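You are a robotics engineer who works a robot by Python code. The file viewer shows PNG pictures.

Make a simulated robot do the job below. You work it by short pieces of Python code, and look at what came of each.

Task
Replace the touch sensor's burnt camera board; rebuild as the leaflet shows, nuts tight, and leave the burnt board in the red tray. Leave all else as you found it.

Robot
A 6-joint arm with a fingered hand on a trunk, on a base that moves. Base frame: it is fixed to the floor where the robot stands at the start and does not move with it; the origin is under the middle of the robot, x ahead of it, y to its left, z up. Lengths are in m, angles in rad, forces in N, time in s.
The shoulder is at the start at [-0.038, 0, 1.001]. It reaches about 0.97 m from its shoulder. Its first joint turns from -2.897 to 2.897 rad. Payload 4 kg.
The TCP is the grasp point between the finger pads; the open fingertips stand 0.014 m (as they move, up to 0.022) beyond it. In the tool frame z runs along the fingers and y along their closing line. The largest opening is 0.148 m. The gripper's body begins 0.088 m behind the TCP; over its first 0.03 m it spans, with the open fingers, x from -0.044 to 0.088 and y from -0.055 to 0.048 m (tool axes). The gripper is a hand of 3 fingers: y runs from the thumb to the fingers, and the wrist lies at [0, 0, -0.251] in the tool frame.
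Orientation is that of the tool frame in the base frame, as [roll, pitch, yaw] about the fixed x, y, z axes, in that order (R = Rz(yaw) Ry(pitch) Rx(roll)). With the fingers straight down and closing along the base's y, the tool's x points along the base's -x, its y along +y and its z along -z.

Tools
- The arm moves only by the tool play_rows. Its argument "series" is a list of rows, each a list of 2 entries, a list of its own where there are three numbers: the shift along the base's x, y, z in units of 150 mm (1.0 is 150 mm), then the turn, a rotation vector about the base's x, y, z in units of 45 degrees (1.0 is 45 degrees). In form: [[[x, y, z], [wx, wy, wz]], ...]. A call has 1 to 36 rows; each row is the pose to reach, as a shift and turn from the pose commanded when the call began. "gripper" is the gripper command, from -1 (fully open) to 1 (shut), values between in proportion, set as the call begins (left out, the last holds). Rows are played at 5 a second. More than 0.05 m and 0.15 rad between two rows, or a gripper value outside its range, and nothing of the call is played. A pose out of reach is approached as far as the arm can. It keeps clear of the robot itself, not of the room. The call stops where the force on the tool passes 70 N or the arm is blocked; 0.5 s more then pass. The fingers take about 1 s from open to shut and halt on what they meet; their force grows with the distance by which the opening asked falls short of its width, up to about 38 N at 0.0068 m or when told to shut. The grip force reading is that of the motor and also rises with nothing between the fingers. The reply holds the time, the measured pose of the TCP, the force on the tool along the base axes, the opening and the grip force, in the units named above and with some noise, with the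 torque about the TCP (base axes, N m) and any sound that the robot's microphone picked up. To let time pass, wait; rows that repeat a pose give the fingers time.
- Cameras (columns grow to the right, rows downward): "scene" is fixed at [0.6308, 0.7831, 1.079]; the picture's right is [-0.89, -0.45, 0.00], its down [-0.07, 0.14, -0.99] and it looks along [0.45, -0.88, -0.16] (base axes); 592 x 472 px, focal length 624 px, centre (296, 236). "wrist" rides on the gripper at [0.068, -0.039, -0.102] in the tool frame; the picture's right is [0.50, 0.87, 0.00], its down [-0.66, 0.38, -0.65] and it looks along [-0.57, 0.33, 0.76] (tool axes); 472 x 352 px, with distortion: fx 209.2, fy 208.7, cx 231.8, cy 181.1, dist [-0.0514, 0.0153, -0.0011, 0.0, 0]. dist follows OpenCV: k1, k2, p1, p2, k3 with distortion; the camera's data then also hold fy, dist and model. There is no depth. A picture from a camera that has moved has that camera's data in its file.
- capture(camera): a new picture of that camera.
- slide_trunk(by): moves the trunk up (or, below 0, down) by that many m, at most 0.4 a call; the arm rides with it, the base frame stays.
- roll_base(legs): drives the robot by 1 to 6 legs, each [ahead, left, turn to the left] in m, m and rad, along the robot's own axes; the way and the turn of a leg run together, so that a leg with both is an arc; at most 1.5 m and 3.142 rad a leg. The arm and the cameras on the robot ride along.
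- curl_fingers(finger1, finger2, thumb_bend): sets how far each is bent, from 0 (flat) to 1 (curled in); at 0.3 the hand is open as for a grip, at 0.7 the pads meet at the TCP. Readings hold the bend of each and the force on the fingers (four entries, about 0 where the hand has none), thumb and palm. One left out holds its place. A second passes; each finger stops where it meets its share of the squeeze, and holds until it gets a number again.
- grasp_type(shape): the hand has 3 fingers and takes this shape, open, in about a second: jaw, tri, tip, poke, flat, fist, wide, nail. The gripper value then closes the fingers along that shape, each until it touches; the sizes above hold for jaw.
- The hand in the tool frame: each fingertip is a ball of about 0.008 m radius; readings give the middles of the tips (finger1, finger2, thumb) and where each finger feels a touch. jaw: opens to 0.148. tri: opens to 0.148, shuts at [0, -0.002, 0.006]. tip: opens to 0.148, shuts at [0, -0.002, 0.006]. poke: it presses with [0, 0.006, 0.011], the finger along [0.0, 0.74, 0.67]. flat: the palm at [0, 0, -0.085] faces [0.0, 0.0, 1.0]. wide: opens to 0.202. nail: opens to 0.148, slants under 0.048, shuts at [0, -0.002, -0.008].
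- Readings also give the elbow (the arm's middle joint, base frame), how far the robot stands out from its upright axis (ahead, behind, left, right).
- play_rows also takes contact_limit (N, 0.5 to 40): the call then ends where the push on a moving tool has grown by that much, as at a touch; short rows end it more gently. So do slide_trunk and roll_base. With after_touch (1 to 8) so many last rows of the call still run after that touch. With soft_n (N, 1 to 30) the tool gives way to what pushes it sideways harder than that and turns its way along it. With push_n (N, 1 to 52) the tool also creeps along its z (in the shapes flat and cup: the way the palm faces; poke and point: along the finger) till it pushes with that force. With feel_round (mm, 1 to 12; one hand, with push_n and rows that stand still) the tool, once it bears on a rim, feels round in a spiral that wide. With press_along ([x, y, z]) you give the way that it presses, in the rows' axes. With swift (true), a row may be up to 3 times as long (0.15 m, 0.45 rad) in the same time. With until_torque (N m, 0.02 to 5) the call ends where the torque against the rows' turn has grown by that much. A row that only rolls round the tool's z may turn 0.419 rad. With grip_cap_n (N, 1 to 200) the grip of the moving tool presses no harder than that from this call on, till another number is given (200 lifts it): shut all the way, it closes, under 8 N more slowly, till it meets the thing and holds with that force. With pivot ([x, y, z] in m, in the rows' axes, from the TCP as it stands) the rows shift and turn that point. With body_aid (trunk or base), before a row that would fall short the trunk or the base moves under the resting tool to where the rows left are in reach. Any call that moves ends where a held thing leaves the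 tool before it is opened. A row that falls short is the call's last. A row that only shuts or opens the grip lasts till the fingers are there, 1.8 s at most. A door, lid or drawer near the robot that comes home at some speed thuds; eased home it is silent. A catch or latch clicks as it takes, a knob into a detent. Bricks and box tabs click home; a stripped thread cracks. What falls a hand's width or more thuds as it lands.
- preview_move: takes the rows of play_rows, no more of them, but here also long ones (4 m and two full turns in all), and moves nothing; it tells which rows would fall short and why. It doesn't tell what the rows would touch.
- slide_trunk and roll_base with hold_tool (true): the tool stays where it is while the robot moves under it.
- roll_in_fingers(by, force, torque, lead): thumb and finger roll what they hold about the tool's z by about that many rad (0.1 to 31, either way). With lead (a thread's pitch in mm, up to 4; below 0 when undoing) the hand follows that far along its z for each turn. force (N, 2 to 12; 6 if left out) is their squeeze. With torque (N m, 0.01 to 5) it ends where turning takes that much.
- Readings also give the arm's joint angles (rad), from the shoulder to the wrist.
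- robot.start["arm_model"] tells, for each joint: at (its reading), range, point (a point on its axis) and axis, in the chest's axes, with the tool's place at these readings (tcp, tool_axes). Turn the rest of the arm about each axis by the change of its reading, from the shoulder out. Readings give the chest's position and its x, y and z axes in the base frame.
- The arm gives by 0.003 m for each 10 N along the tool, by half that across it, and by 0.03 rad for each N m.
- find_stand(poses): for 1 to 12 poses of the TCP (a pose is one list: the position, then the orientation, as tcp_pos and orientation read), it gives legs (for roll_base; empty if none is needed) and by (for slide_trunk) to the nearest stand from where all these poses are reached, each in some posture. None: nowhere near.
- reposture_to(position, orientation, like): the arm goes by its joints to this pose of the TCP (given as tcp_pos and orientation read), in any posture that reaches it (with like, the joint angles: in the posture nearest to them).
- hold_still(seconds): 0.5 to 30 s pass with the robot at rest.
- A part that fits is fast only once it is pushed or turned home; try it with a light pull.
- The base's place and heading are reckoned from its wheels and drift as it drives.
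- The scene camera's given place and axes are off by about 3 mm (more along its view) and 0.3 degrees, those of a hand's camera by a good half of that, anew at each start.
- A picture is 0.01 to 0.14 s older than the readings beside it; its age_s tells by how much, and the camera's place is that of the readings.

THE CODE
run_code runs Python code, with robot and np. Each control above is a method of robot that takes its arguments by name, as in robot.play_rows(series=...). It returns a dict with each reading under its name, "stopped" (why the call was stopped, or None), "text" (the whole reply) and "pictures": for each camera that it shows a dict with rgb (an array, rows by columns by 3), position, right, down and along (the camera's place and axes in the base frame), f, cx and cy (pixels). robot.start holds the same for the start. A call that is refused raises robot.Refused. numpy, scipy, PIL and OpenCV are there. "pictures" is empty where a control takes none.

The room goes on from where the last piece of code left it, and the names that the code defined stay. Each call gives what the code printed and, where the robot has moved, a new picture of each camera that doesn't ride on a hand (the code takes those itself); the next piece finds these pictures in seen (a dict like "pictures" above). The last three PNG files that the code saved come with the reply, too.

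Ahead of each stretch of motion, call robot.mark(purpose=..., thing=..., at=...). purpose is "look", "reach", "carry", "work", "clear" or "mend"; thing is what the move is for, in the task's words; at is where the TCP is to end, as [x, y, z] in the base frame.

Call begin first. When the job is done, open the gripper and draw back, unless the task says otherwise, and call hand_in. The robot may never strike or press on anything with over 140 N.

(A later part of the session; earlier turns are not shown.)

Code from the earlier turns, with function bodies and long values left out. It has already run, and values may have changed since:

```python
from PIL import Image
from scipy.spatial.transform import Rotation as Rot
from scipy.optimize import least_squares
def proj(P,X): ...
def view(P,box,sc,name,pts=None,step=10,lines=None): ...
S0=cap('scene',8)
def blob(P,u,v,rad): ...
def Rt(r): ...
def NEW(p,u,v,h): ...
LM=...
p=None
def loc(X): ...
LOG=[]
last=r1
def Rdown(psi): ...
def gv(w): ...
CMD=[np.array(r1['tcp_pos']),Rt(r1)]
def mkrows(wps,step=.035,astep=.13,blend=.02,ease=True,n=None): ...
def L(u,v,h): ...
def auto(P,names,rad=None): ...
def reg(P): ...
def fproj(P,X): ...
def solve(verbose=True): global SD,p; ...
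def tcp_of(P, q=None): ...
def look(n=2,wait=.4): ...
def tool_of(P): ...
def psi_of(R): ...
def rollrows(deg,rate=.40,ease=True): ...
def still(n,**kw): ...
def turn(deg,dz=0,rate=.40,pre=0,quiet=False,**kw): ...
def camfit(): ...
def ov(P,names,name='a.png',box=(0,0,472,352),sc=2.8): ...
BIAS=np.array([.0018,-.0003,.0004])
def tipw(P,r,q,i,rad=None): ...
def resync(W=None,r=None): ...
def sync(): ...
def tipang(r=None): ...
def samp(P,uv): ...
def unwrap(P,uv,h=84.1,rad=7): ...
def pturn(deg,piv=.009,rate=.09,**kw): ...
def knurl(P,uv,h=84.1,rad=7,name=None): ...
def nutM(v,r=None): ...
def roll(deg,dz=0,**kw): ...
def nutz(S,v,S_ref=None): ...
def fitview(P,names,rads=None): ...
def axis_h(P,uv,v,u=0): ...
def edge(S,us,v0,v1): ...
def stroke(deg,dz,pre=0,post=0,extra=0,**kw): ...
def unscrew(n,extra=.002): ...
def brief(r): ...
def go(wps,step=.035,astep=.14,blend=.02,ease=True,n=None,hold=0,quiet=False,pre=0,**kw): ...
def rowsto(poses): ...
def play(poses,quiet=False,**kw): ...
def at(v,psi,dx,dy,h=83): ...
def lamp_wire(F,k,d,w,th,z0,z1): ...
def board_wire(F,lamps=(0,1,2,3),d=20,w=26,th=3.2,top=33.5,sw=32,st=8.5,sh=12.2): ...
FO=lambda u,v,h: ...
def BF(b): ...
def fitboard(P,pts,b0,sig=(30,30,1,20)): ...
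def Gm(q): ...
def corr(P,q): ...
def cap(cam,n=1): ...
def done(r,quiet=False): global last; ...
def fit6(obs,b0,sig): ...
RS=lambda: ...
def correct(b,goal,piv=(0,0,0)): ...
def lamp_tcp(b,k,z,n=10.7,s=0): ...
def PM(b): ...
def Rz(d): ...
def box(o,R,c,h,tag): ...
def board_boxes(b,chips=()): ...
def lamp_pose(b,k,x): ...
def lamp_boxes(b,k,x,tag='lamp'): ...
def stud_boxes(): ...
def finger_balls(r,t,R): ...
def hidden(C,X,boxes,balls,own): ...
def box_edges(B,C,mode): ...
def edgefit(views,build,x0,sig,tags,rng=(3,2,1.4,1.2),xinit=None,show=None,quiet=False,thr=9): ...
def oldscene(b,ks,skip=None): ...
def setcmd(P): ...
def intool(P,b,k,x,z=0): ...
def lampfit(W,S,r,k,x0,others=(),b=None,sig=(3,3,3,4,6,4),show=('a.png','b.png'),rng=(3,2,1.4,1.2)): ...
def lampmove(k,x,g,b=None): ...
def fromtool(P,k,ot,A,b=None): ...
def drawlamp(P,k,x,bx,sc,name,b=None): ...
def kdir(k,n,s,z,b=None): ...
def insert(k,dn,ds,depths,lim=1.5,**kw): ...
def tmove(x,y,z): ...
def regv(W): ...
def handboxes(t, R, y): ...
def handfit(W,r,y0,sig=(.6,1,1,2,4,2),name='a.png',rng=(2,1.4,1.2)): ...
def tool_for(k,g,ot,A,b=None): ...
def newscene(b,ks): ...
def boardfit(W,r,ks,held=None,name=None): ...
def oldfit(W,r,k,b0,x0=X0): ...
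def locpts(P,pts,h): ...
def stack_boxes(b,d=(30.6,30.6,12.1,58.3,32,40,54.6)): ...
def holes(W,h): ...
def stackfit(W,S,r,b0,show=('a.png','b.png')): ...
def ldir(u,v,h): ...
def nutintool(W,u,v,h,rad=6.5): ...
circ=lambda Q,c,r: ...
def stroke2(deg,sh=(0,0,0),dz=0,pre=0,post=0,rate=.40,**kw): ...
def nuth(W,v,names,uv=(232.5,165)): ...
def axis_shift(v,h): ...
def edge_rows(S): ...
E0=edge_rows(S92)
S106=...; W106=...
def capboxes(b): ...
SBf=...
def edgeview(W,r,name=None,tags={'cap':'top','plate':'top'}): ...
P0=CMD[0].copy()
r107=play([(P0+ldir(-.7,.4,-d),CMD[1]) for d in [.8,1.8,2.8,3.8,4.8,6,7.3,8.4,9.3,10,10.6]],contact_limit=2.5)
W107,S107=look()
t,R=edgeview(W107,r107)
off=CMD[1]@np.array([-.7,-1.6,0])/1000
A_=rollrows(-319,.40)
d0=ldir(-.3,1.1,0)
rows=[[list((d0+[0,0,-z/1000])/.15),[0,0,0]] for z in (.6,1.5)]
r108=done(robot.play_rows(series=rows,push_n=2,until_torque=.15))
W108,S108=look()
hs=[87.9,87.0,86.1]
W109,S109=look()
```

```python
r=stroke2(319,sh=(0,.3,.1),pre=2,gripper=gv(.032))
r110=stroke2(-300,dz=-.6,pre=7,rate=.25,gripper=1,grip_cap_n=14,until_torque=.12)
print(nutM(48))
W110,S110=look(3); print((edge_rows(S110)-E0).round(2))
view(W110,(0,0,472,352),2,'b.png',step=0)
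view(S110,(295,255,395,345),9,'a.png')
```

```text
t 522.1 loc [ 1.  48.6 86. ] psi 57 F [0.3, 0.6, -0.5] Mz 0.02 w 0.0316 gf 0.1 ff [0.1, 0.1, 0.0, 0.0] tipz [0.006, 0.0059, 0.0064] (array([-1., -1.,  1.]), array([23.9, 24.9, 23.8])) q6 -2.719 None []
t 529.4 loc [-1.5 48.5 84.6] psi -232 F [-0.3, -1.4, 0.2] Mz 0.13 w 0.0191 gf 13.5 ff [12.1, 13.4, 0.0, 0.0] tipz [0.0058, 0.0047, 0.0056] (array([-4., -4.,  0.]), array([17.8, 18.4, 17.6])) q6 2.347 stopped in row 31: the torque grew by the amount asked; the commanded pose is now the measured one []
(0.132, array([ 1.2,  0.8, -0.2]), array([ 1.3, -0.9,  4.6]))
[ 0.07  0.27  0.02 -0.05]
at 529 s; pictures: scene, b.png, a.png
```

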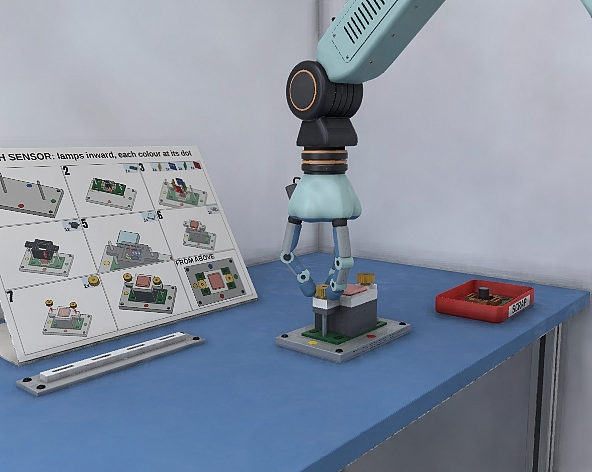

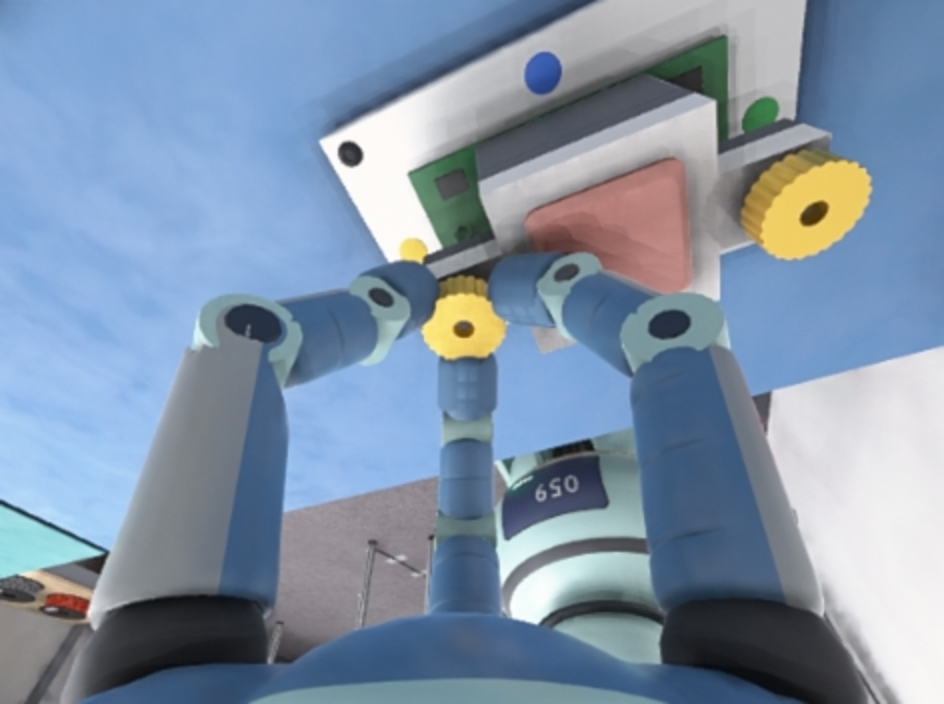

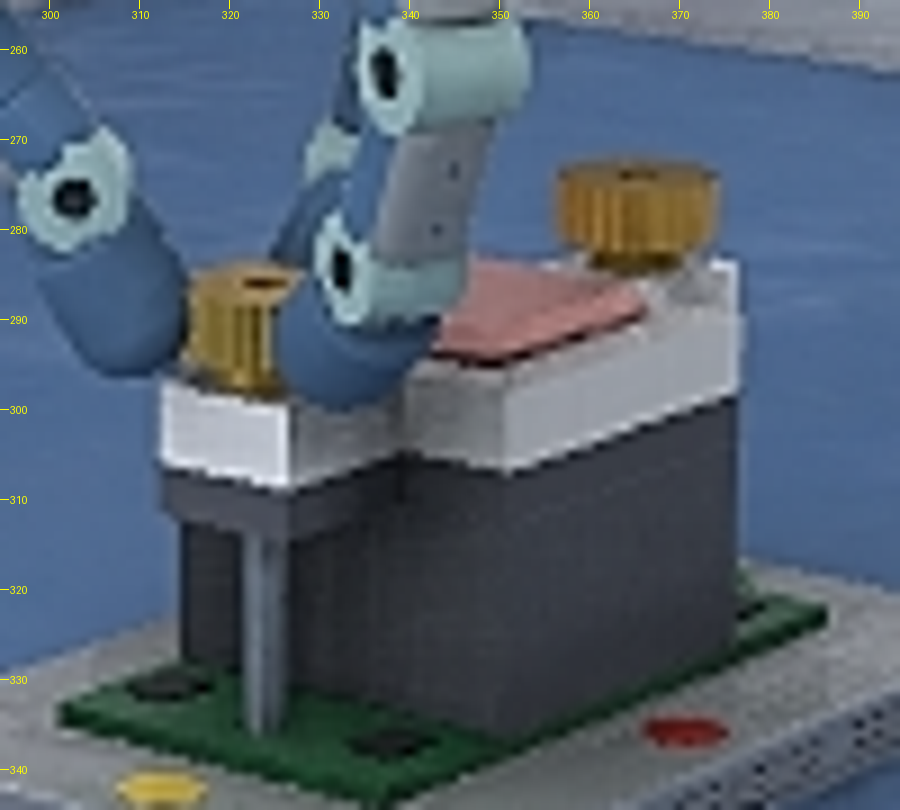

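```python
from scipy.ndimage import map_coordinates as mc
def shift_of(A,B,box_,mask=None):
    """sub-pixel shift of B against A in the yellow-minus-blue channel"""
    f=lambda S:(S['rgb'][...,0].astype(float)+S['rgb'][...,1])/2-S['rgb'][...,2]
    a,b=f(A),f(B); yy,xx=np.mgrid[box_[1]:box_[3],box_[0]:box_[2]]
    o=least_squares(lambda x:(x[2]*mc(b,[yy+x[1],xx+x[0]],order=3)+x[3]-a[yy,xx]).ravel(),[0,0,1,0],loss='soft_l1',f_scale=8); return o.x.round(2)
S110b=cap('scene',6)
print('right',shift_of(S0,S110b,(354,269,377,280)),'whole',shift_of(S0,S110b,(354,269,377,287)))
print('right at S106',shift_of(S0,S106,(354,269,377,280)))
print('left',shift_of(S0,S110b,(318,280,324,290)))
Image.fromarray(np.hstack([np.array(Image.fromarray(S['rgb']).crop((308,266,380,312)).resize((792,506),Image.BICUBIC)) for S in (S0,S110b)])).save('a.png')
print(nuth(W110,48,['blue','sFL','grn'],(231.5,164)))
print('knurl',knurl(W110,blob(W110,231.5,164,8)))
```

```text
right [ 0.08 -0.11  1.08  3.04] whole [ 0.1  -0.04  1.08  1.74]
right at S106 [ 0.12 -0.07  1.1   2.22]
left [0.27 0.03 1.07 2.3 ]
view [-0.5 48.4 83.6] psi -232.2 d [-0.23  0.1  -1.22  0.02 -0.02  0.04] res [ 0.4  0.1 -0.   0.3 -0.4 -0.6]
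nut top h 82.91 res [ 0.31 -0.  ] px (np.float64(231.46), np.float64(164.28)) tcp-nut 0.7
82.90660867900209
knurl (4.7, np.float64(0.01))
at 529 s; pictures: a.png
```

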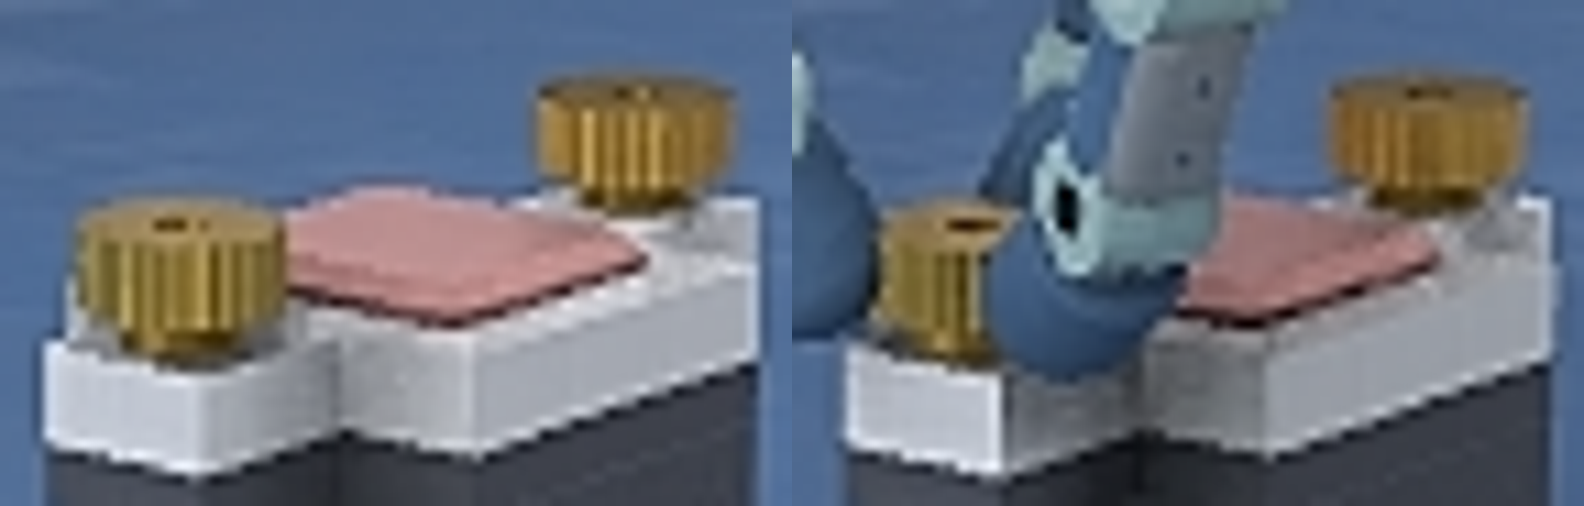

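```python
def kn(W):
    return knurl(W,blob(W,231.5,164.5,8))
k0=kn(W110); print(k0)
r111=stroke2(-27,pre=2,post=2,rate=.1,grip_cap_n=17,until_torque=.15)
print(nutM(48))
W111,S111=look(3,.2); print((edge_rows(S111)-E0).round(2)); fitview(W111,['blue','sFL']); print(kn(W111))
Image.fromarray(np.hstack([np.array(Image.fromarray(W['rgb']).crop((195,120,270,200)).resize((750,800),Image.BICUBIC)) for W in (W110,W111)])).save('a.png')
```

```text
(4.7, np.float64(0.01))
t 532.7 loc [ 1.  50.4 84.4] psi -259 F [4.84, 2.92, 0.02] Mz 0.12 w 0.0196 gf 16.6 ff [18.6, 13.2, 0.1, 0.0] tipz [0.0064, 0.0034, 0.0047] (array([-4., 21.,  2.]), array([19.4, 15.4, 16.1])) q6 2.81 None []
(0.115, array([-4.7, -5.7, -0.7]), array([2.2, 1.5, 4.4]))
[ 0.1   0.3   0.03 -0.04]
view [ 1.1 50.2 85.2] psi -259.2 d [-0.05 -0.03 -0.55 -0.01  0.    0.03] res [-0.4 -0.1  0.6  0.1]
(2.7, np.float64(0.006))
at 533 s; pictures: scene, a.png
```

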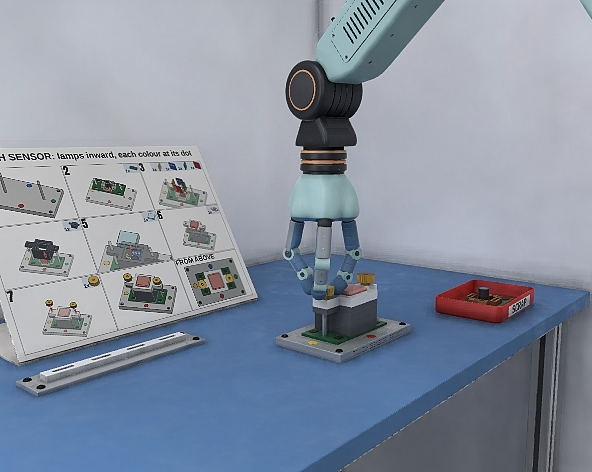

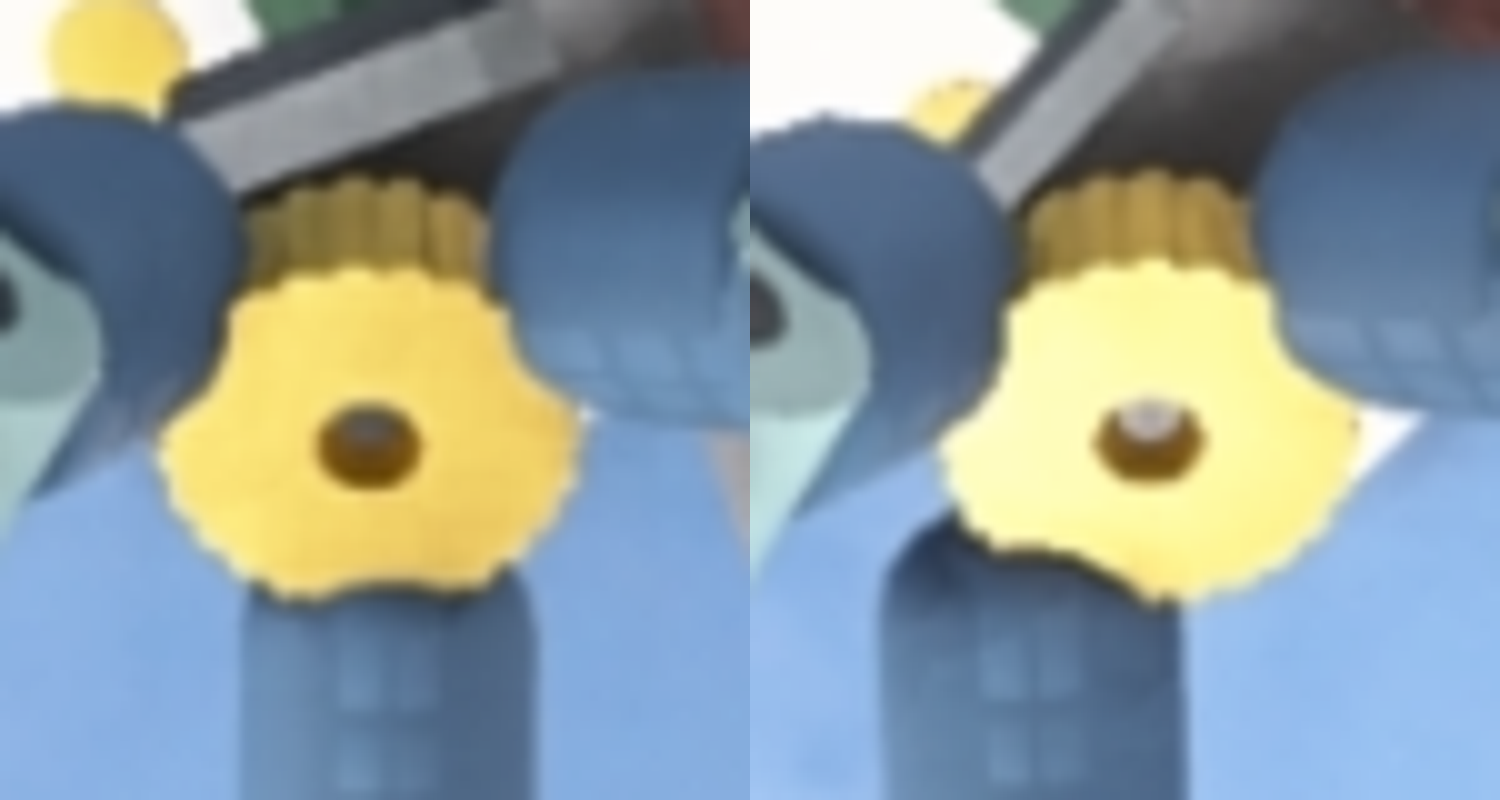

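```python
setcmd(W111); CMD[1]=Rdown(-259)
r=stroke2(85,sh=axis_shift(48,85.0),pre=2,gripper=gv(.034))
r112=go([(L(0,48,82.6),Rdown(-174))],n=2,contact_limit=3)
W112,S112=look(3,.2); t,R=fitview(W112,['blue','sFL','yel']); print(kn(W112))
view(W112,(0,0,472,352),2,'b.png',step=0)
view(S112,(295,255,395,345),9,'a.png')
for i,r in enumerate(LOG):
    if 140<r['t']<200 and r['gripper_force']>10: print(i,r['t'],loc(np.array(r['tcp_pos'])+BIAS).round(1),round(psi_of(Rt(r))),r['moment'][2],r['gripper_force'],r['contact_force'],tipang(r)[0])
```

```text
t 534.5 loc [-1.8 47.8 85.6] psi -174 F [0.2, -0.9, -0.2] Mz 0.0 w 0.034 gf 0.0 ff [0.0, 0.0, 0.0, 0.1] tipz [0.0063, 0.0062, 0.0065] (array([-0.,  2., -2.]), array([23.8, 24.1, 24.3])) q6 1.33 None []
t 535.4 loc [-0.8 46.9 83.2] psi -174.6 tilt [-0.23 -0.35] F [-1.0, -0.6, 2.8]  M [-0.02, 0.11, 0.01] w 0.0347 gf 0.0 ff [0.1, 0.1, 0.0] stop None
    bend: [0.61, 0.61, 0.61]
    fingertips: [[0.0207, 0.0118, 0.0063], [-0.0218, 0.0124, 0.0058], [-0.0007, -0.0243, 0.0065]]
view [-1.8 46.5 82.8] psi -174.7 d [ 0.43 -0.51 -0.   -0.01 -0.01  0.01] res [ 0.  -0.   0.1  0.  -0.  -0. ]
(2.8, np.float64(0.017))
40 156.9 [ 0.8 46.1 82.3] -159 -0.18 14.3 [-2.3, 3.4, 0.4] [13. 24. -0.]
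41 159.0 [-0.9 45.4 82.2] -146 -0.26 18.0 [-1.7, 7.6, 0.3] [  16. -328.   -0.]
42 160.9 [-5.8 40.5 79.7] -144 0.15 25.7 [-14.7, 7.9, -1.3] [  61. -276.    0.]
44 165.5 [ 1.6 46.8 82.7] -150 -0.15 17.2 [-3.0, 2.2, -0.2] [21. 25. -0.]
45 166.6 [ 0.5 38.  83.9] -120 0.08 17.5 [-5.6, 0.7, 0.7] [-37. -75.  -1.]
at 535 s; pictures: scene, b.png, a.png
```

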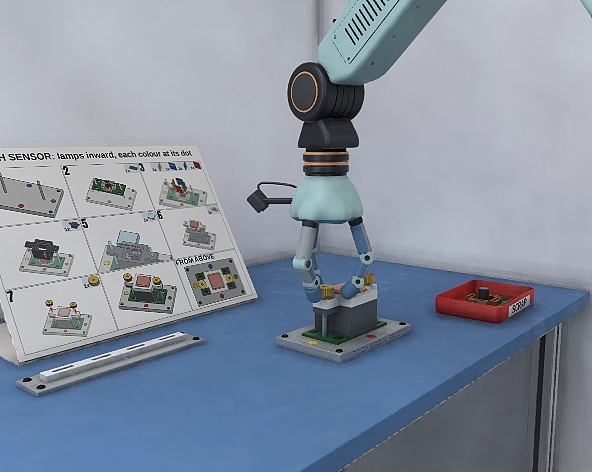

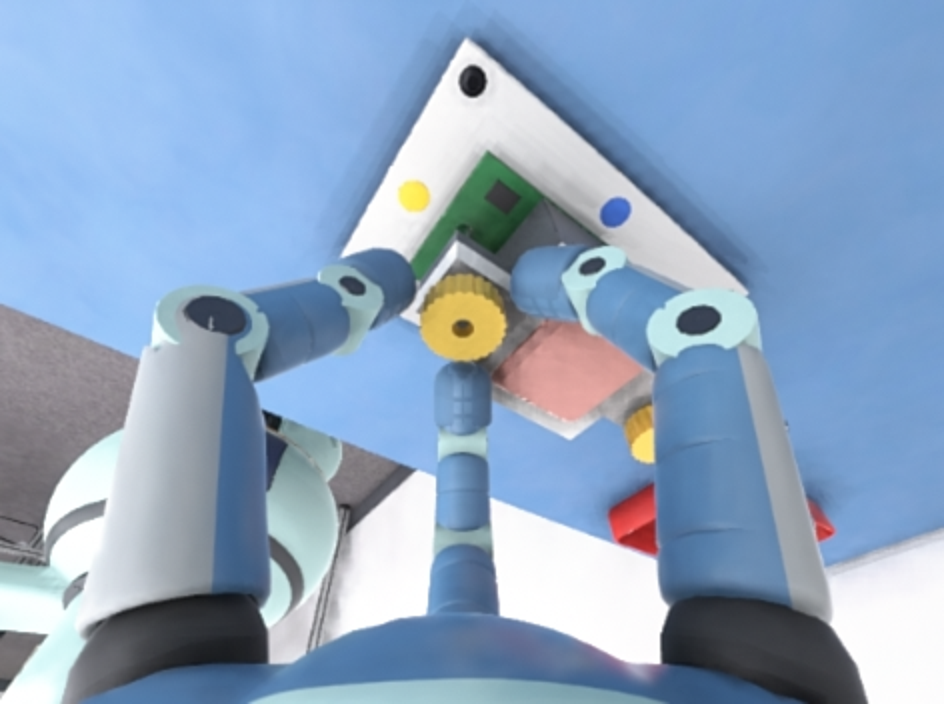

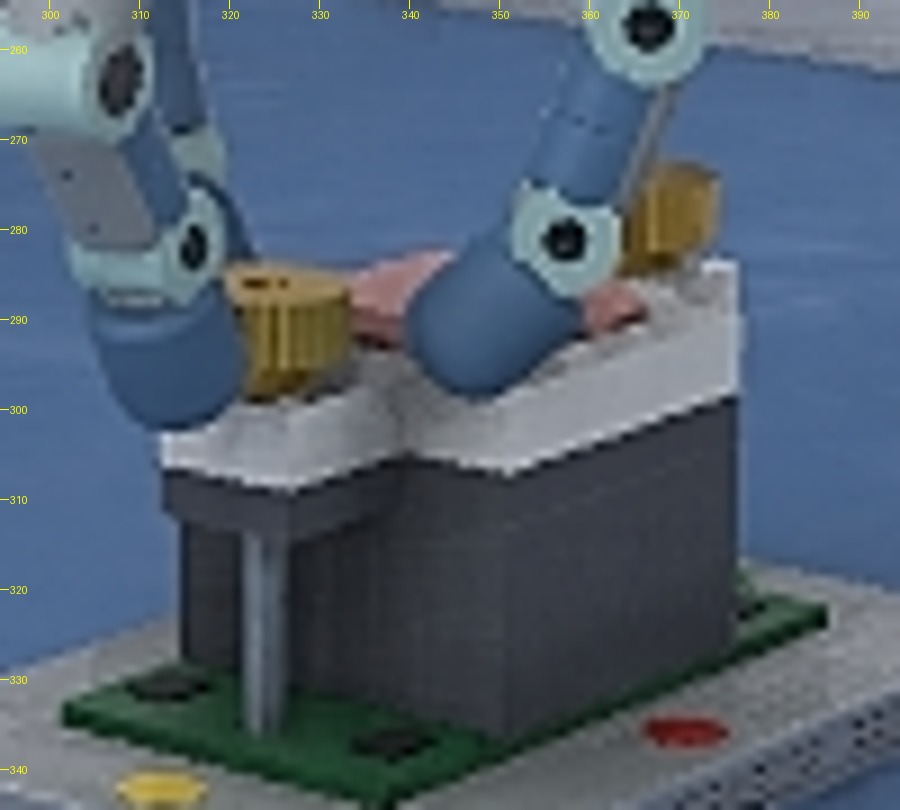

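```python
setcmd(W112); CMD[1]=Rdown(-174)
def tighten(v,psi0,deg,dx,dy,cap,h,sh0=None,close=10,n=4,**kw):
    c=L(0,v,h); P=[]
    P+=[(c,Rdown(psi0))]*close
    for i in range(1,n+1):
        f=i/n; R=Rdown(psi0+deg*f); P.append((c+R@np.array([dx*f,dy*min(1,2*f),0])/1000,R))
    P+=[P[-1]]*2
    rows=[[list((q-CMD[0])/.15),list(Rot.from_matrix(R@CMD[1].T).as_rotvec()/(np.pi/4))] for q,R in P]
    r=robot.play_rows(series=rows,gripper=1,grip_cap_n=cap,**kw); done(r,True)
    if r['stopped']: sync()
    else: CMD[0],CMD[1]=P[-1]
    print('t',r['t'],'loc',loc(r['tcp_pos']+BIAS).round(1),'psi %.0f'%psi_of(Rt(r)),'F',r.get('mean force'),'M',r['moment'],'gf',r['gripper_force'],'ff',r['finger forces'],'tipz',[x[2] for x in r['fingertips']],tipang(r),r['stopped'],nutM(v),[l for l in r['text'].split('\n') if 'sound' in l or 'heard' in l])
    return r
r113=tighten(48,-174,-36,2.0,3.0,16,82.7)
W113,S113=look(3,.1); t,R=fitview(W113,['blue','sFL','yel']); print((edge_rows(S113)-E0).round(2))
view(W113,(170,100,300,220),7,'b.png')
view(S113,(295,255,395,345),9,'a.png')
```

```text
t 539.1 loc [ 8.8 44.1 81.3] psi -211 F [14.52, -5.21, 3.28] M [-0.03, -0.04, -0.08] gf 16.4 ff [10.7, 0.0, 0.1, 0.1, 13.5, 0.1] tipz [-0.0003, -0.0042, 0.0039] (array([ -88., -109.,    2.]), array([ 6.8,  8.9, 10.9])) None (-0.03, array([16. , -7.2, -1.2]), array([-9.6,  1.1,  1.2])) []
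view [ 7.6 43.4 81.7] psi -210.6 d [-0.6  -0.44 -0.33  0.    0.01  0.04] res [-0.2 -0.7  0.2  0.3  0.1  0.2]
[ 0.4  -0.14 -0.32 -0.18]
at 539 s; pictures: scene, b.png, a.png
```

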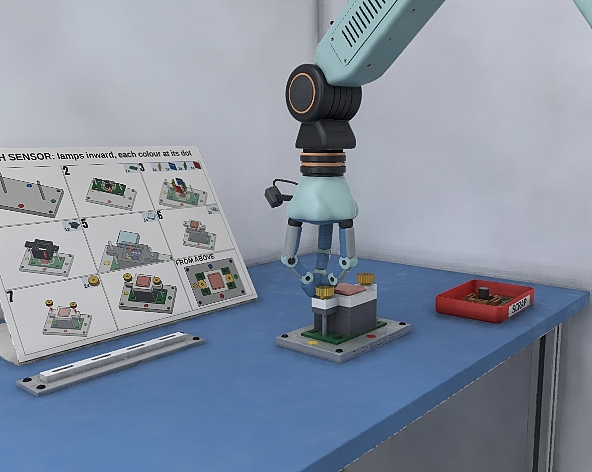

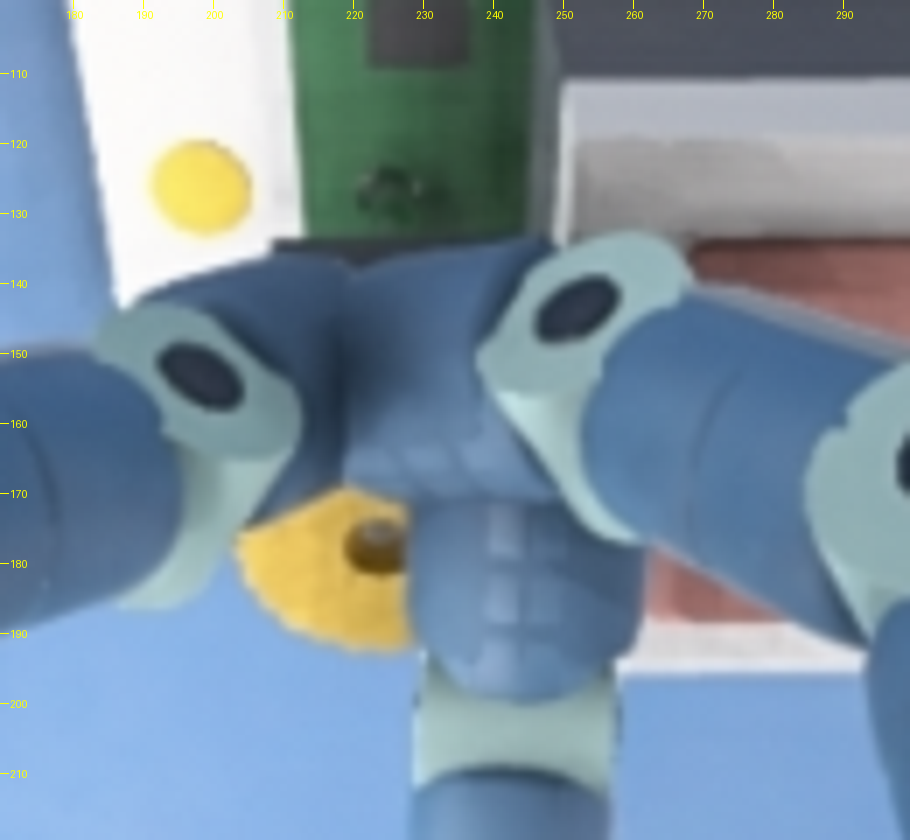

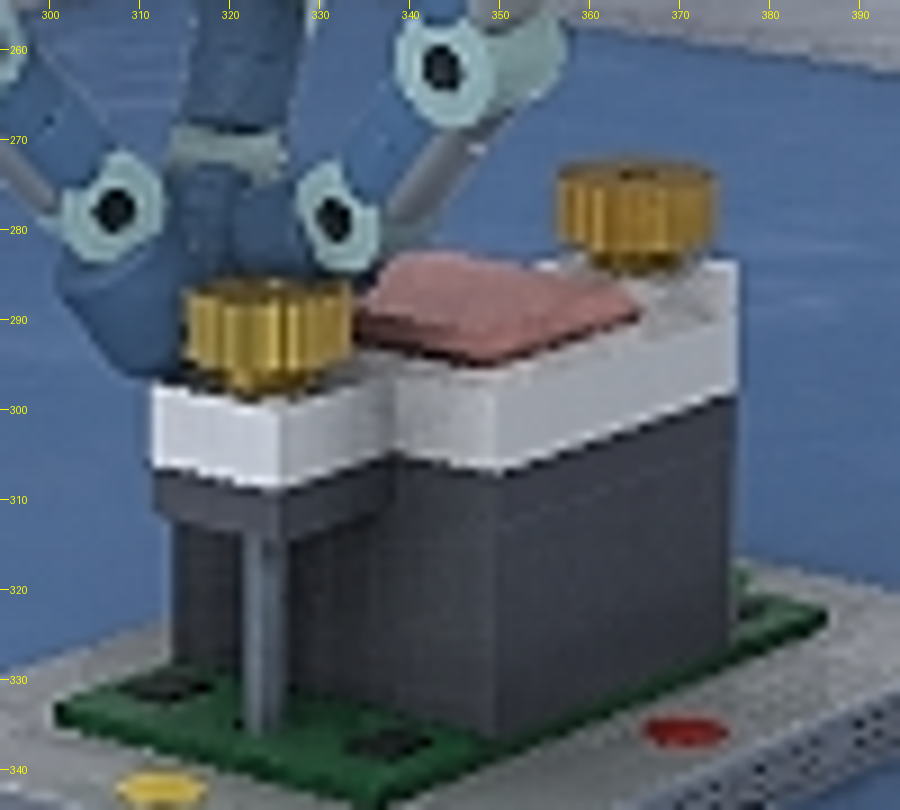

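```python
robot.mark(purpose='mend',thing='left nut',at=[float(a) for a in L(0,48,101)])
r114=go([(L(1,47,88),Rdown(-208)),(L(0,46,103),Rdown(-195))],pre=3,gripper=gv(.04),step=.012)
W114,S114=look(4); t,R=fitview(W114,['blue','sFL','yel','grn']); print((edge_rows(S114)-E0).round(2))
view(W114,(0,0,472,352),2,'b.png',step=0)
view(S114,(295,255,395,345),9,'a.png')
Q=corr(W114,p); uv=blob(W114,*fproj(Q,L(0,48,84)),7); print(knurl(W114,uv),axis_h(W114,np.array(uv),48))
print('left',shift_of(S0,S114,(312,280,328,292)),'right',shift_of(S0,S114,(354,269,377,280)))
```

```text
t 543.1 loc [  0.7  46.4 101.8] psi -195.6 tilt [ 0.15 -0.32] F [0.8, 0.0, -0.1]  M [0.02, 0.02, 0.01] w 0.0399 gf 0.1 ff [0.0, 0.0, 0.1] stop None
    bend: [0.59, 0.58, 0.6]
    fingertips: [[0.0238, 0.014, 0.0063], [-0.0263, 0.0143, 0.0058], [-0.0001, -0.0281, 0.0062]]
view [  0.7  45.6 102.4] psi -195.5 d [ 0.06 -0.22  0.35  0.   -0.    0.08] res [-0.2  0.3 -0.   0.2 -0.3  0.1  1.6 -4.9]
[ 0.33 -0.14 -0.34 -0.24]
(8.4, np.float64(0.01)) (np.float64(83.74650455550848), array([-0.2209, -0.0035]))
left [-0.17  0.3   1.04 -0.74] right [ 0.69 -0.09  1.04 -0.15]
at 543 s; pictures: scene, b.png, a.png
```

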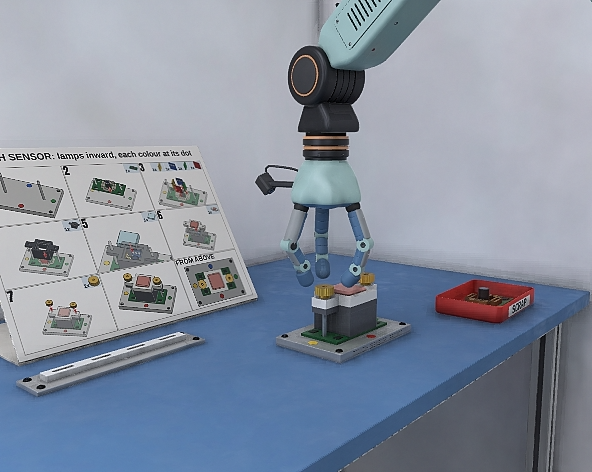

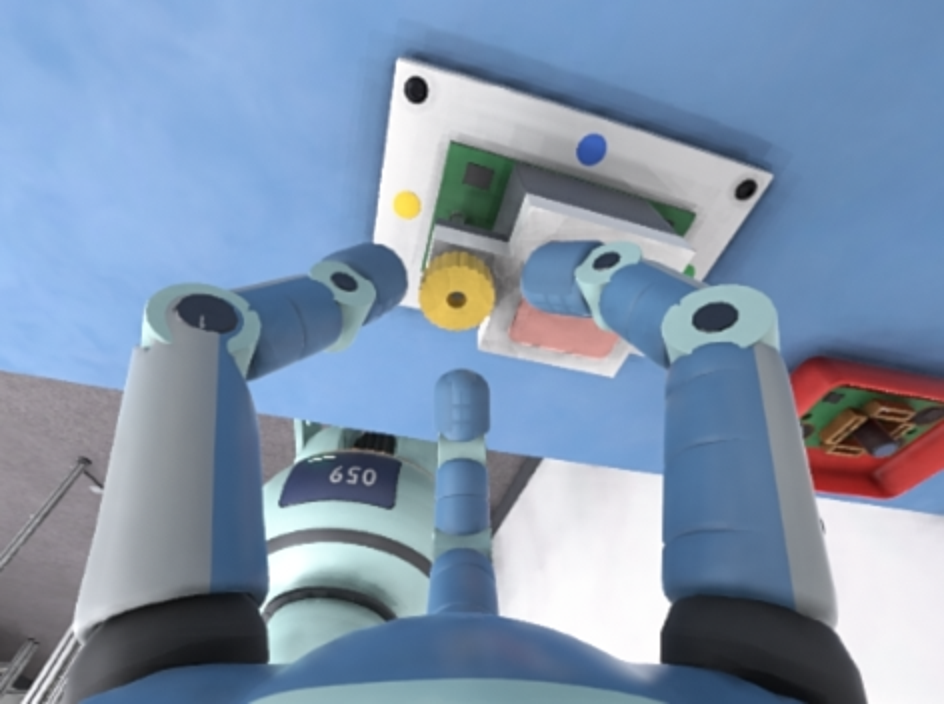

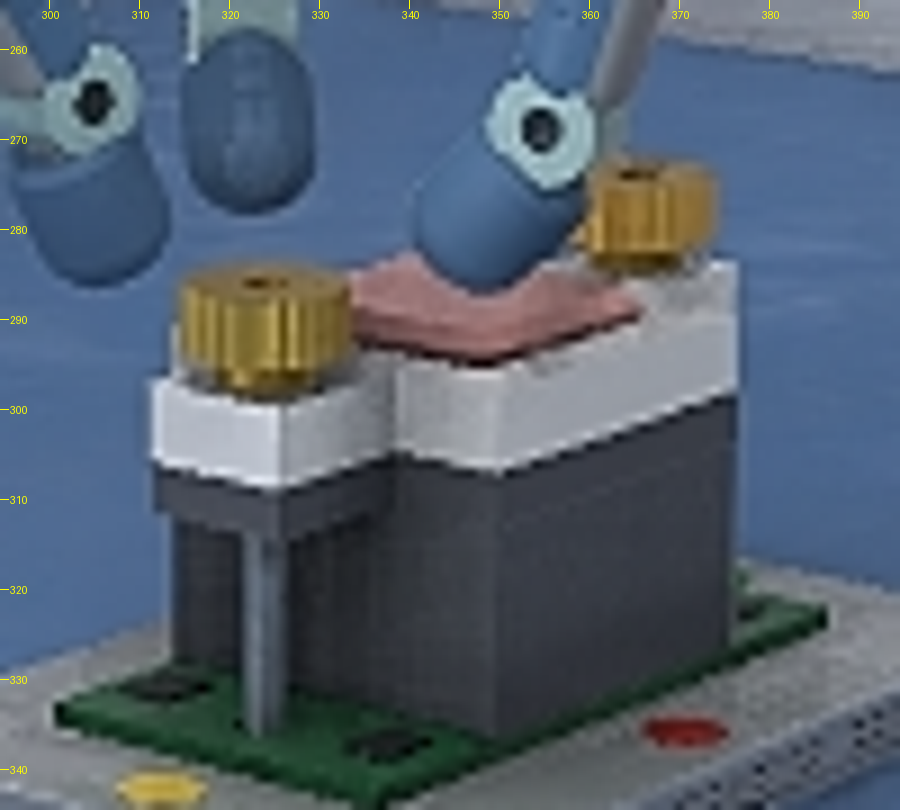

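```python
for i,r in enumerate(LOG):
    if r['t']<185 and ('fingertips' in r):
        l=loc(np.array(r['tcp_pos'])+BIAS)
        if 70<l[2]<92 and abs(abs(l[1])-48)<15 and (r['gripper_force']>7.6 or abs(r['moment'][2])>.07):
            Rr=Rt(r); c=L(0,48*np.sign(l[1]),80); d=np.array(r['tcp_pos'])+BIAS-c
            print(i,r['t'],l.round(1),'psi',round(psi_of(Rr)),'Mz',r['moment'][2],'Mnut %.2f'%(r['moment'][2]+np.cross(d,r['contact_force'])[2]),'gf',r['gripper_force'],'w',r['gripper_width'],'Ft',(Rr.T@r['contact_force']).round(1),'off',(Rr.T@d*1000).round(1)[:2],tipang(r)[0],tipang(r)[1],r['finger forces'],r['shape'],r['stopped'])
print([ (i,r['t'],round(psi_of(Rt(r))),r['gripper_force']) for i,r in enumerate(LOG) if r['t']<185])
```

```text
6 67.5 [ -1.2 -48.3  85.2] psi -240 Mz -0.04 Mnut -0.04 gf 30.3 w 0.0216 Ft [2.5 0.4 0.3] off [-0.4  1.2] [ 6. -5. -0.] [18.  15.1 17.9] [25.3, 24.3, 0.1, 0.0, 28.4, 0.0] tip None
7 69.4 [ -3.3 -47.3  85.9] psi -215 Mz -0.2 Mnut -0.20 gf 30.1 w 0.0211 Ft [-5.7  1.3  0.1] off [-3.1  1.4] [20. 23. -3.] [17.1 13.9 17.1] [31.0, 22.0, 0.0, 0.0, 29.1, 0.1] tip None
8 71.5 [ -7.9 -43.1  85. ] psi -180 Mz 0.07 Mnut 0.02 gf 29.9 w 0.0133 Ft [-11.4 -13.6  -0.4] off [-7.9 -4.9] [ 123. -278.    1.] [11.   8.9  9.7] [0.0, 0.0, 0.0, 0.1, 44.3, 0.0] tip None
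12 78.8 [  1.8 -48.6  86.3] psi -225 Mz -0.26 Mnut -0.26 gf 10.3 w 0.0208 Ft [ 1.7 -0.9 -0.5] off [ 1.7 -0.9] [15. 10.  1.] [18.7 17.5 17.1] [9.5, 10.3, 0.0, 0.0, 12.2, 0.0] tip None
13 80.2 [  2.4 -47.1  86.1] psi -205 Mz -0.16 Mnut -0.15 gf 9.3 w 0.0197 Ft [-2.1 -5.4 -0.7] off [ 1.8 -1.8] [-4. 10.  0.] [17.8 17.5 16.3] [10.1, 11.8, 0.0, 0.0, 6.7, 0.0] tip None
15 83.2 [ -0.3 -47.6  84.3] psi -235 Mz -0.01 Mnut -0.01 gf 11.7 w 0.0218 Ft [-0.7  0.7 -0.4] off [-0.5 -0. ] [ 2. -2.  4.] [19.1 16.  18.2] [5.0, 5.1, 0.0, 0.0, 5.3, 0.0] tip None
16 84.9 [  2.4 -49.5  85.1] psi -205 Mz -0.17 Mnut -0.16 gf 18.0 w 0.0198 Ft [-7.6 -5.8  0.6] off [2.7 0.4] [12. 20. -0.] [16.1 17.3 17.2] [13.6, 19.0, 0.0, 0.0, 16.3, 0.0] tip None
17 86.2 [ -2.6 -50.4  85.8] psi -185 Mz 0.1 Mnut 0.08 gf 17.9 w 0.0183 Ft [ 0.7 -9.1  0.1] off [-2.4  2.6] [ -32. -113.    2.] [17.   9.8 14.7] [16.4, 6.4, 0.1, 0.0, 18.2, 0.0] tip None
20 91.8 [  0.2 -50.1  84.2] psi -247 Mz -0.01 Mnut -0.01 gf 9.3 w 0.0201 Ft [1.4 0.4 0.3] off [2.  0.6] [ 3. -0.  0.] [17.1 17.5 18.4] [9.8, 8.2, 0.1, 0.1, 9.8, 0.1] tip None
21 93.1 [  1.5 -49.5  83.9] psi -219 Mz 0.01 Mnut 0.01 gf 9.4 w 0.0187 Ft [ 1.6 -1.1 -0.7] off [2.2 0.2] [ 5.  0. -2.] [13.  13.8 14.7] [9.9, 10.6, 0.1, 0.1, 12.4, 0.0] tip None
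39 155.6 [-1.2 48.5 82.9] psi -186 Mz 0.02 Mnut 0.02 gf 9.1 w 0.0215 Ft [-0.1  0.6 -0.5] off [-1.2 -0.4] [-0.  4. -0.] [18.2 14.  15.2] [6.5, 6.7, 0.0, 0.0, 5.7, 0.0] tip None
40 156.9 [ 0.8 46.1 82.3] psi -159 Mz -0.18 Mnut -0.18 gf 14.3 w 0.02 Ft [-1.9 -3.7 -0.4] off [0. 2.] [13. 24. -0.] [16.8 12.  15.2] [10.1, 12.0, 0.1, 0.0, 10.0, 0.0] tip None
41 159.0 [-0.9 45.4 82.2] psi -146 Mz -0.26 Mnut -0.28 gf 18.0 w 0.02 Ft [ 1.  -7.7 -0.3] off [-2.2  1.6] [  16. -328.   -0.] [15.8 12.2 15.2] [15.8, 16.9, 0.0, 0.1, 18.4, 0.1] tip None
42 160.9 [-5.8 40.5 79.7] psi -144 Mz 0.15 Mnut 0.00 gf 25.7 w 0.0179 Ft [-10.8 -12.7   1.5] off [-9.1  2.7] [  61. -276.    0.] [11.6  8.3 13.2] [14.3, 18.2, 0.1, 0.0, 29.2, 0.0] tip None
44 165.5 [ 1.6 46.8 82.7] psi -150 Mz -0.15 Mnut -0.15 gf 17.2 w 0.0181 Ft [-2.3 -2.9  0.2] off [0.8 1.9] [21. 25. -0.] [15.4 15.2 15.2] [15.0, 15.8, 0.1, 0.0, 15.2, 0.0] tip None
45 166.6 [ 0.5 38.  83.9] psi -120 Mz 0.08 Mnut 0.02 gf 17.5 w 0.0174 Ft [-3.4 -4.5 -0.6] off [-8.4  5.4] [-37. -75.  -1.] [22.9 13.3 16.1] [18.9, 6.8, 0.1, 0.1, 23.5, 0.0] tip None
48 172.0 [ 0.6 48.1 85.8] psi -229 Mz 0.0 Mnut -0.00 gf 8.3 w 0.0193 Ft [ 2.3 -0.1 -0.9] off [ 0.4 -0.5] [-0.  2.  1.] [18.3 16.5 18. ] [8.7, 6.4, 0.0, 0.1, 7.9, 0.0] tip None
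[(0, 4.3, 13, 0.0), (1, 5.8, 0, 0.0), (2, 7.5, 0, 0.1), (3, 8.6, 0, 0.0), (4, 62.1, -142, 7.8), (5, 65.4, -240, 0.0), (6, 67.5, -240, 30.3), (7, 69.4, -215, 30.1), (8, 71.5, -180, 29.9), (9, 73.6, -180, 0.1), (10, 76.1, -250, 0.1), (11, 77.1, -250, 7.1), (12, 78.8, -225, 10.3), (13, 80.2, -205, 9.3), (14, 82.3, -235, 0.0), (15, 83.2, -235, 11.7), (16, 84.9, -205, 18.0), (17, 86.2, -185, 17.9), (18, 89.0, -247, 0.1), (19, 89.8, -247, 0.0), (20, 91.8, -247, 9.3), (21, 93.1, -219, 9.4), (22, 94.5, -181, 5.6), (23, 97.5, 66, 7.2), (24, 102.5, -255, 0.1), (25, 103.0, -254, 0.1), (26, 107.9, 66, 7.2), (27, 112.9, -254, 0.0), (28, 118.3, 66, 6.8), (29, 123.8, -254, 0.0), (30, 129.0, 65, 7.0), (31, 134.9, -254, 0.1), (32, 140.3, 65, 4.6), (33, 141.2, 62, 4.8), (34, 145.5, -60, 6.5), (35, 147.0, -60, 7.0), (36, 148.4, -60, 0.2), (37, 152.7, -187, 0.0), (38, 153.6, -187, 0.0), (39, 155.6, -186, 9.1), (40, 156.9, -159, 14.3), (41, 159.0, -146, 18.0), (42, 160.9, -144, 25.7), (43, 163.1, -187, 0.0), (44, 165.5, -150, 17.2), (45, 166.6, -120, 17.5), (46, 168.1, -122, 0.1), (47, 169.8, -254, 0.0), (48, 172.0, -229, 8.3), (49, 172.8, -192, 7.5), (50, 175.9, 66, 6.7), (51, 180.9, -255, 0.3)]
at 543 s; pictures: none, as the robot has not moved
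```

```python
fitview(W114,['blue','sFL','yel']); setcmd(W114); CMD[1]=Rdown(-195.5)
robot.mark(purpose='reach',thing='right nut',at=[float(a) for a in L(0,-48,85.5)])
wps=[(L(0,0,106),Rdown(-150)),(L(0,-48,104),Rdown(-105)),(L(0,-48,85.8),Rdown(-100))]
r115=go(wps,step=.025,blend=.012,gripper=gv(.034))
W115,S115=look(3); t,R=fitview(W115,['red','sNR','yel'])
view(W115,(0,0,472,352),2,'b.png',step=0)
Q=corr(W115,p); uv=blob(W115,*fproj(Q,L(0,-48,84)),8); print(knurl(W115,uv),axis_h(W115,np.array(uv),-48))
print('left',shift_of(S0,S115,(312,280,334,292)),(edge_rows(S115)-E0).round(2))
```

```text
view [  0.5  45.7 102.2] psi -195.5 d [-0.09 -0.15  0.2  -0.    0.   -0.  ] res [ 0.1  0.   0.1  0.  -0.1  0. ]
t 546.4 loc [  0.2 -47.7  86.3] psi -100.4 tilt [ 0.16 -0.01] F [-0.7, 0.2, 1.0]  M [0.02, 0.0, -0.01] w 0.0339 gf 0.0 ff [0.1, 0.0, 0.1] stop None
    bend: [0.61, 0.61, 0.61]
    fingertips: [[0.0211, 0.0118, 0.0066], [-0.0214, 0.0118, 0.0066], [0.0005, -0.0255, 0.007]]
Traceback (most recent call last):
  File "code150", line 5, in <module>
    W115,S115=look(3); t,R=fitview(W115,['red','sNR','yel'])
                           ~~~~~~~^^^^^^^^^^^^^^^^^^^^^^^^^^
  File "code35", line 15, in fitview
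    o=least_squares(res,np.zeros(6),x_scale=s,loss='soft_l1',f_scale=2); p.update(zip(ks,o.x))
ValueError: Residuals are not finite in the initial point.
at 546 s; pictures: scene
```

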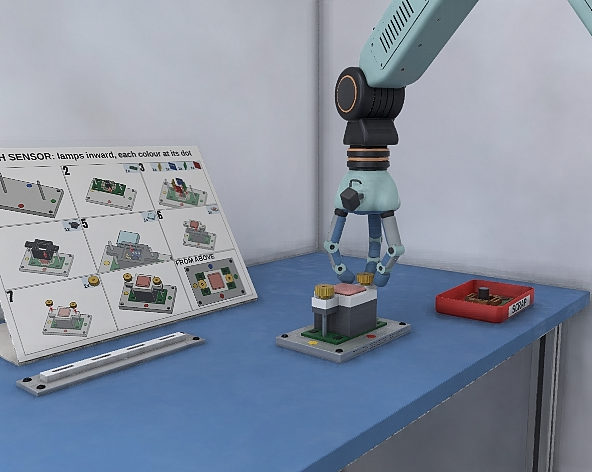

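```python
def visible(W):
    regv(W); Q=corr(W,p); out=[]
    t,R=tool_of(W); balls=finger_balls(last,t,R); Bs=capboxes(SBf)[:-1]+[box(L(0,v,0),RS(),(0,0,78),(12,12,7),'nut') for v in (48,-48)]
    for n in ('red','blue','yel','grn','sNL','sNR','sFL','sFR'):
        X=LM[n](p); P_=np.array([X+[dx,dy,0] for dx,dy in ((0,0),(.009,0),(-.009,0),(0,.009),(0,-.009))]); uv=proj(Q,P_)
        if (uv>3).all() and (uv[:,0]<468).all() and (uv[:,1]<290).all() and np.dot(X-Q['position'],Q['along'])>.05 and not hidden(Q['position'],P_,Bs,balls,None).any(): out.append(n)
    return out
nm=visible(W115); print(nm); t,R=fitview(W115,nm)
view(W115,(0,0,472,352),2,'b.png',step=0)
Q=corr(W115,p); uv=blob(W115,*fproj(Q,L(0,-48,84)),8); print(knurl(W115,uv),axis_h(W115,np.array(uv),-48))
print('left',shift_of(S0,S115,(312,280,334,292)),(edge_rows(S115)-E0).round(2))
```

```text
['red']
view [ -0.7 -48.5  85.5] psi -100.3 d [ 0.03 -0.07  0.   -0.   -0.    0.  ] res [0. 0.]
(2.8, np.float64(0.01)) (np.float64(84.3371878271263), array([-0.124 ,  0.0016]))
left [-0.12  0.11  1.   -1.43] [ 0.34 -0.14 -0.34 -0.24]
at 546 s; pictures: b.png
```

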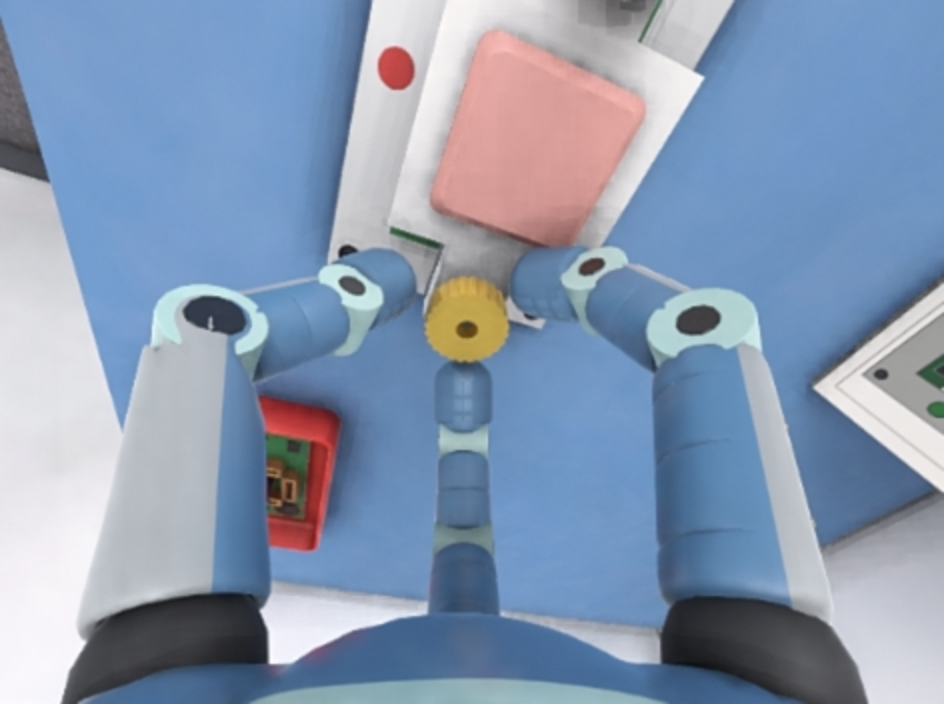

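```python
robot.mark(purpose='work',thing='right nut',at=[float(a) for a in L(0,-48,85)])
r116=stroke2(-168,sh=(.4,.3,-.3),dz=-.4,pre=6,rate=.14,gripper=1,grip_cap_n=10.5,until_torque=.16)
print(nutM(-48))
def state(v,name='b.png'):
    W,S=look(3,.1); nm=visible(W)
    if nm: fitview(W,nm)
    Q=corr(W,p); uv=blob(W,*fproj(Q,L(0,v,84)),8); print(nm,'knurl',knurl(W,uv),'edges',(edge_rows(S)-E0).round(2))
    view(W,(170,100,300,220),7,name); return W,S
W116,S116=state(-48)
view(S116,(295,255,395,345),9,'a.png')
```

```text
t 554.8 loc [  2.  -47.9  84.9] psi -242 F [0.8, -0.5, 0.9] Mz 0.13 w 0.0199 gf 10.5 ff [9.2, 11.5, 0.0, 0.0] tipz [0.0057, 0.006, 0.006] (array([-2.,  1., -1.]), array([17.4, 19.3, 16.9])) q6 2.286 stopped in row 27: the torque grew by the amount asked; the commanded pose is now the measured one []
(0.129, array([ 0.7, -0.7, -0.9]), array([-0.9,  1.8,  4.9]))
view [  1.  -48.5  84.8] psi -242.0 d [ 0.17 -0.52  0.43 -0.01 -0.   -0.05] res [-0.  -0.1  0.1  0.1 -0.3 -0.2  0.1  0.1]
['blue', 'grn', 'sFL', 'sFR'] knurl (8.0, np.float64(0.005)) edges [ 0.36 -0.15 -0.29 -0.06]
at 555 s; pictures: scene, b.png, a.png
```

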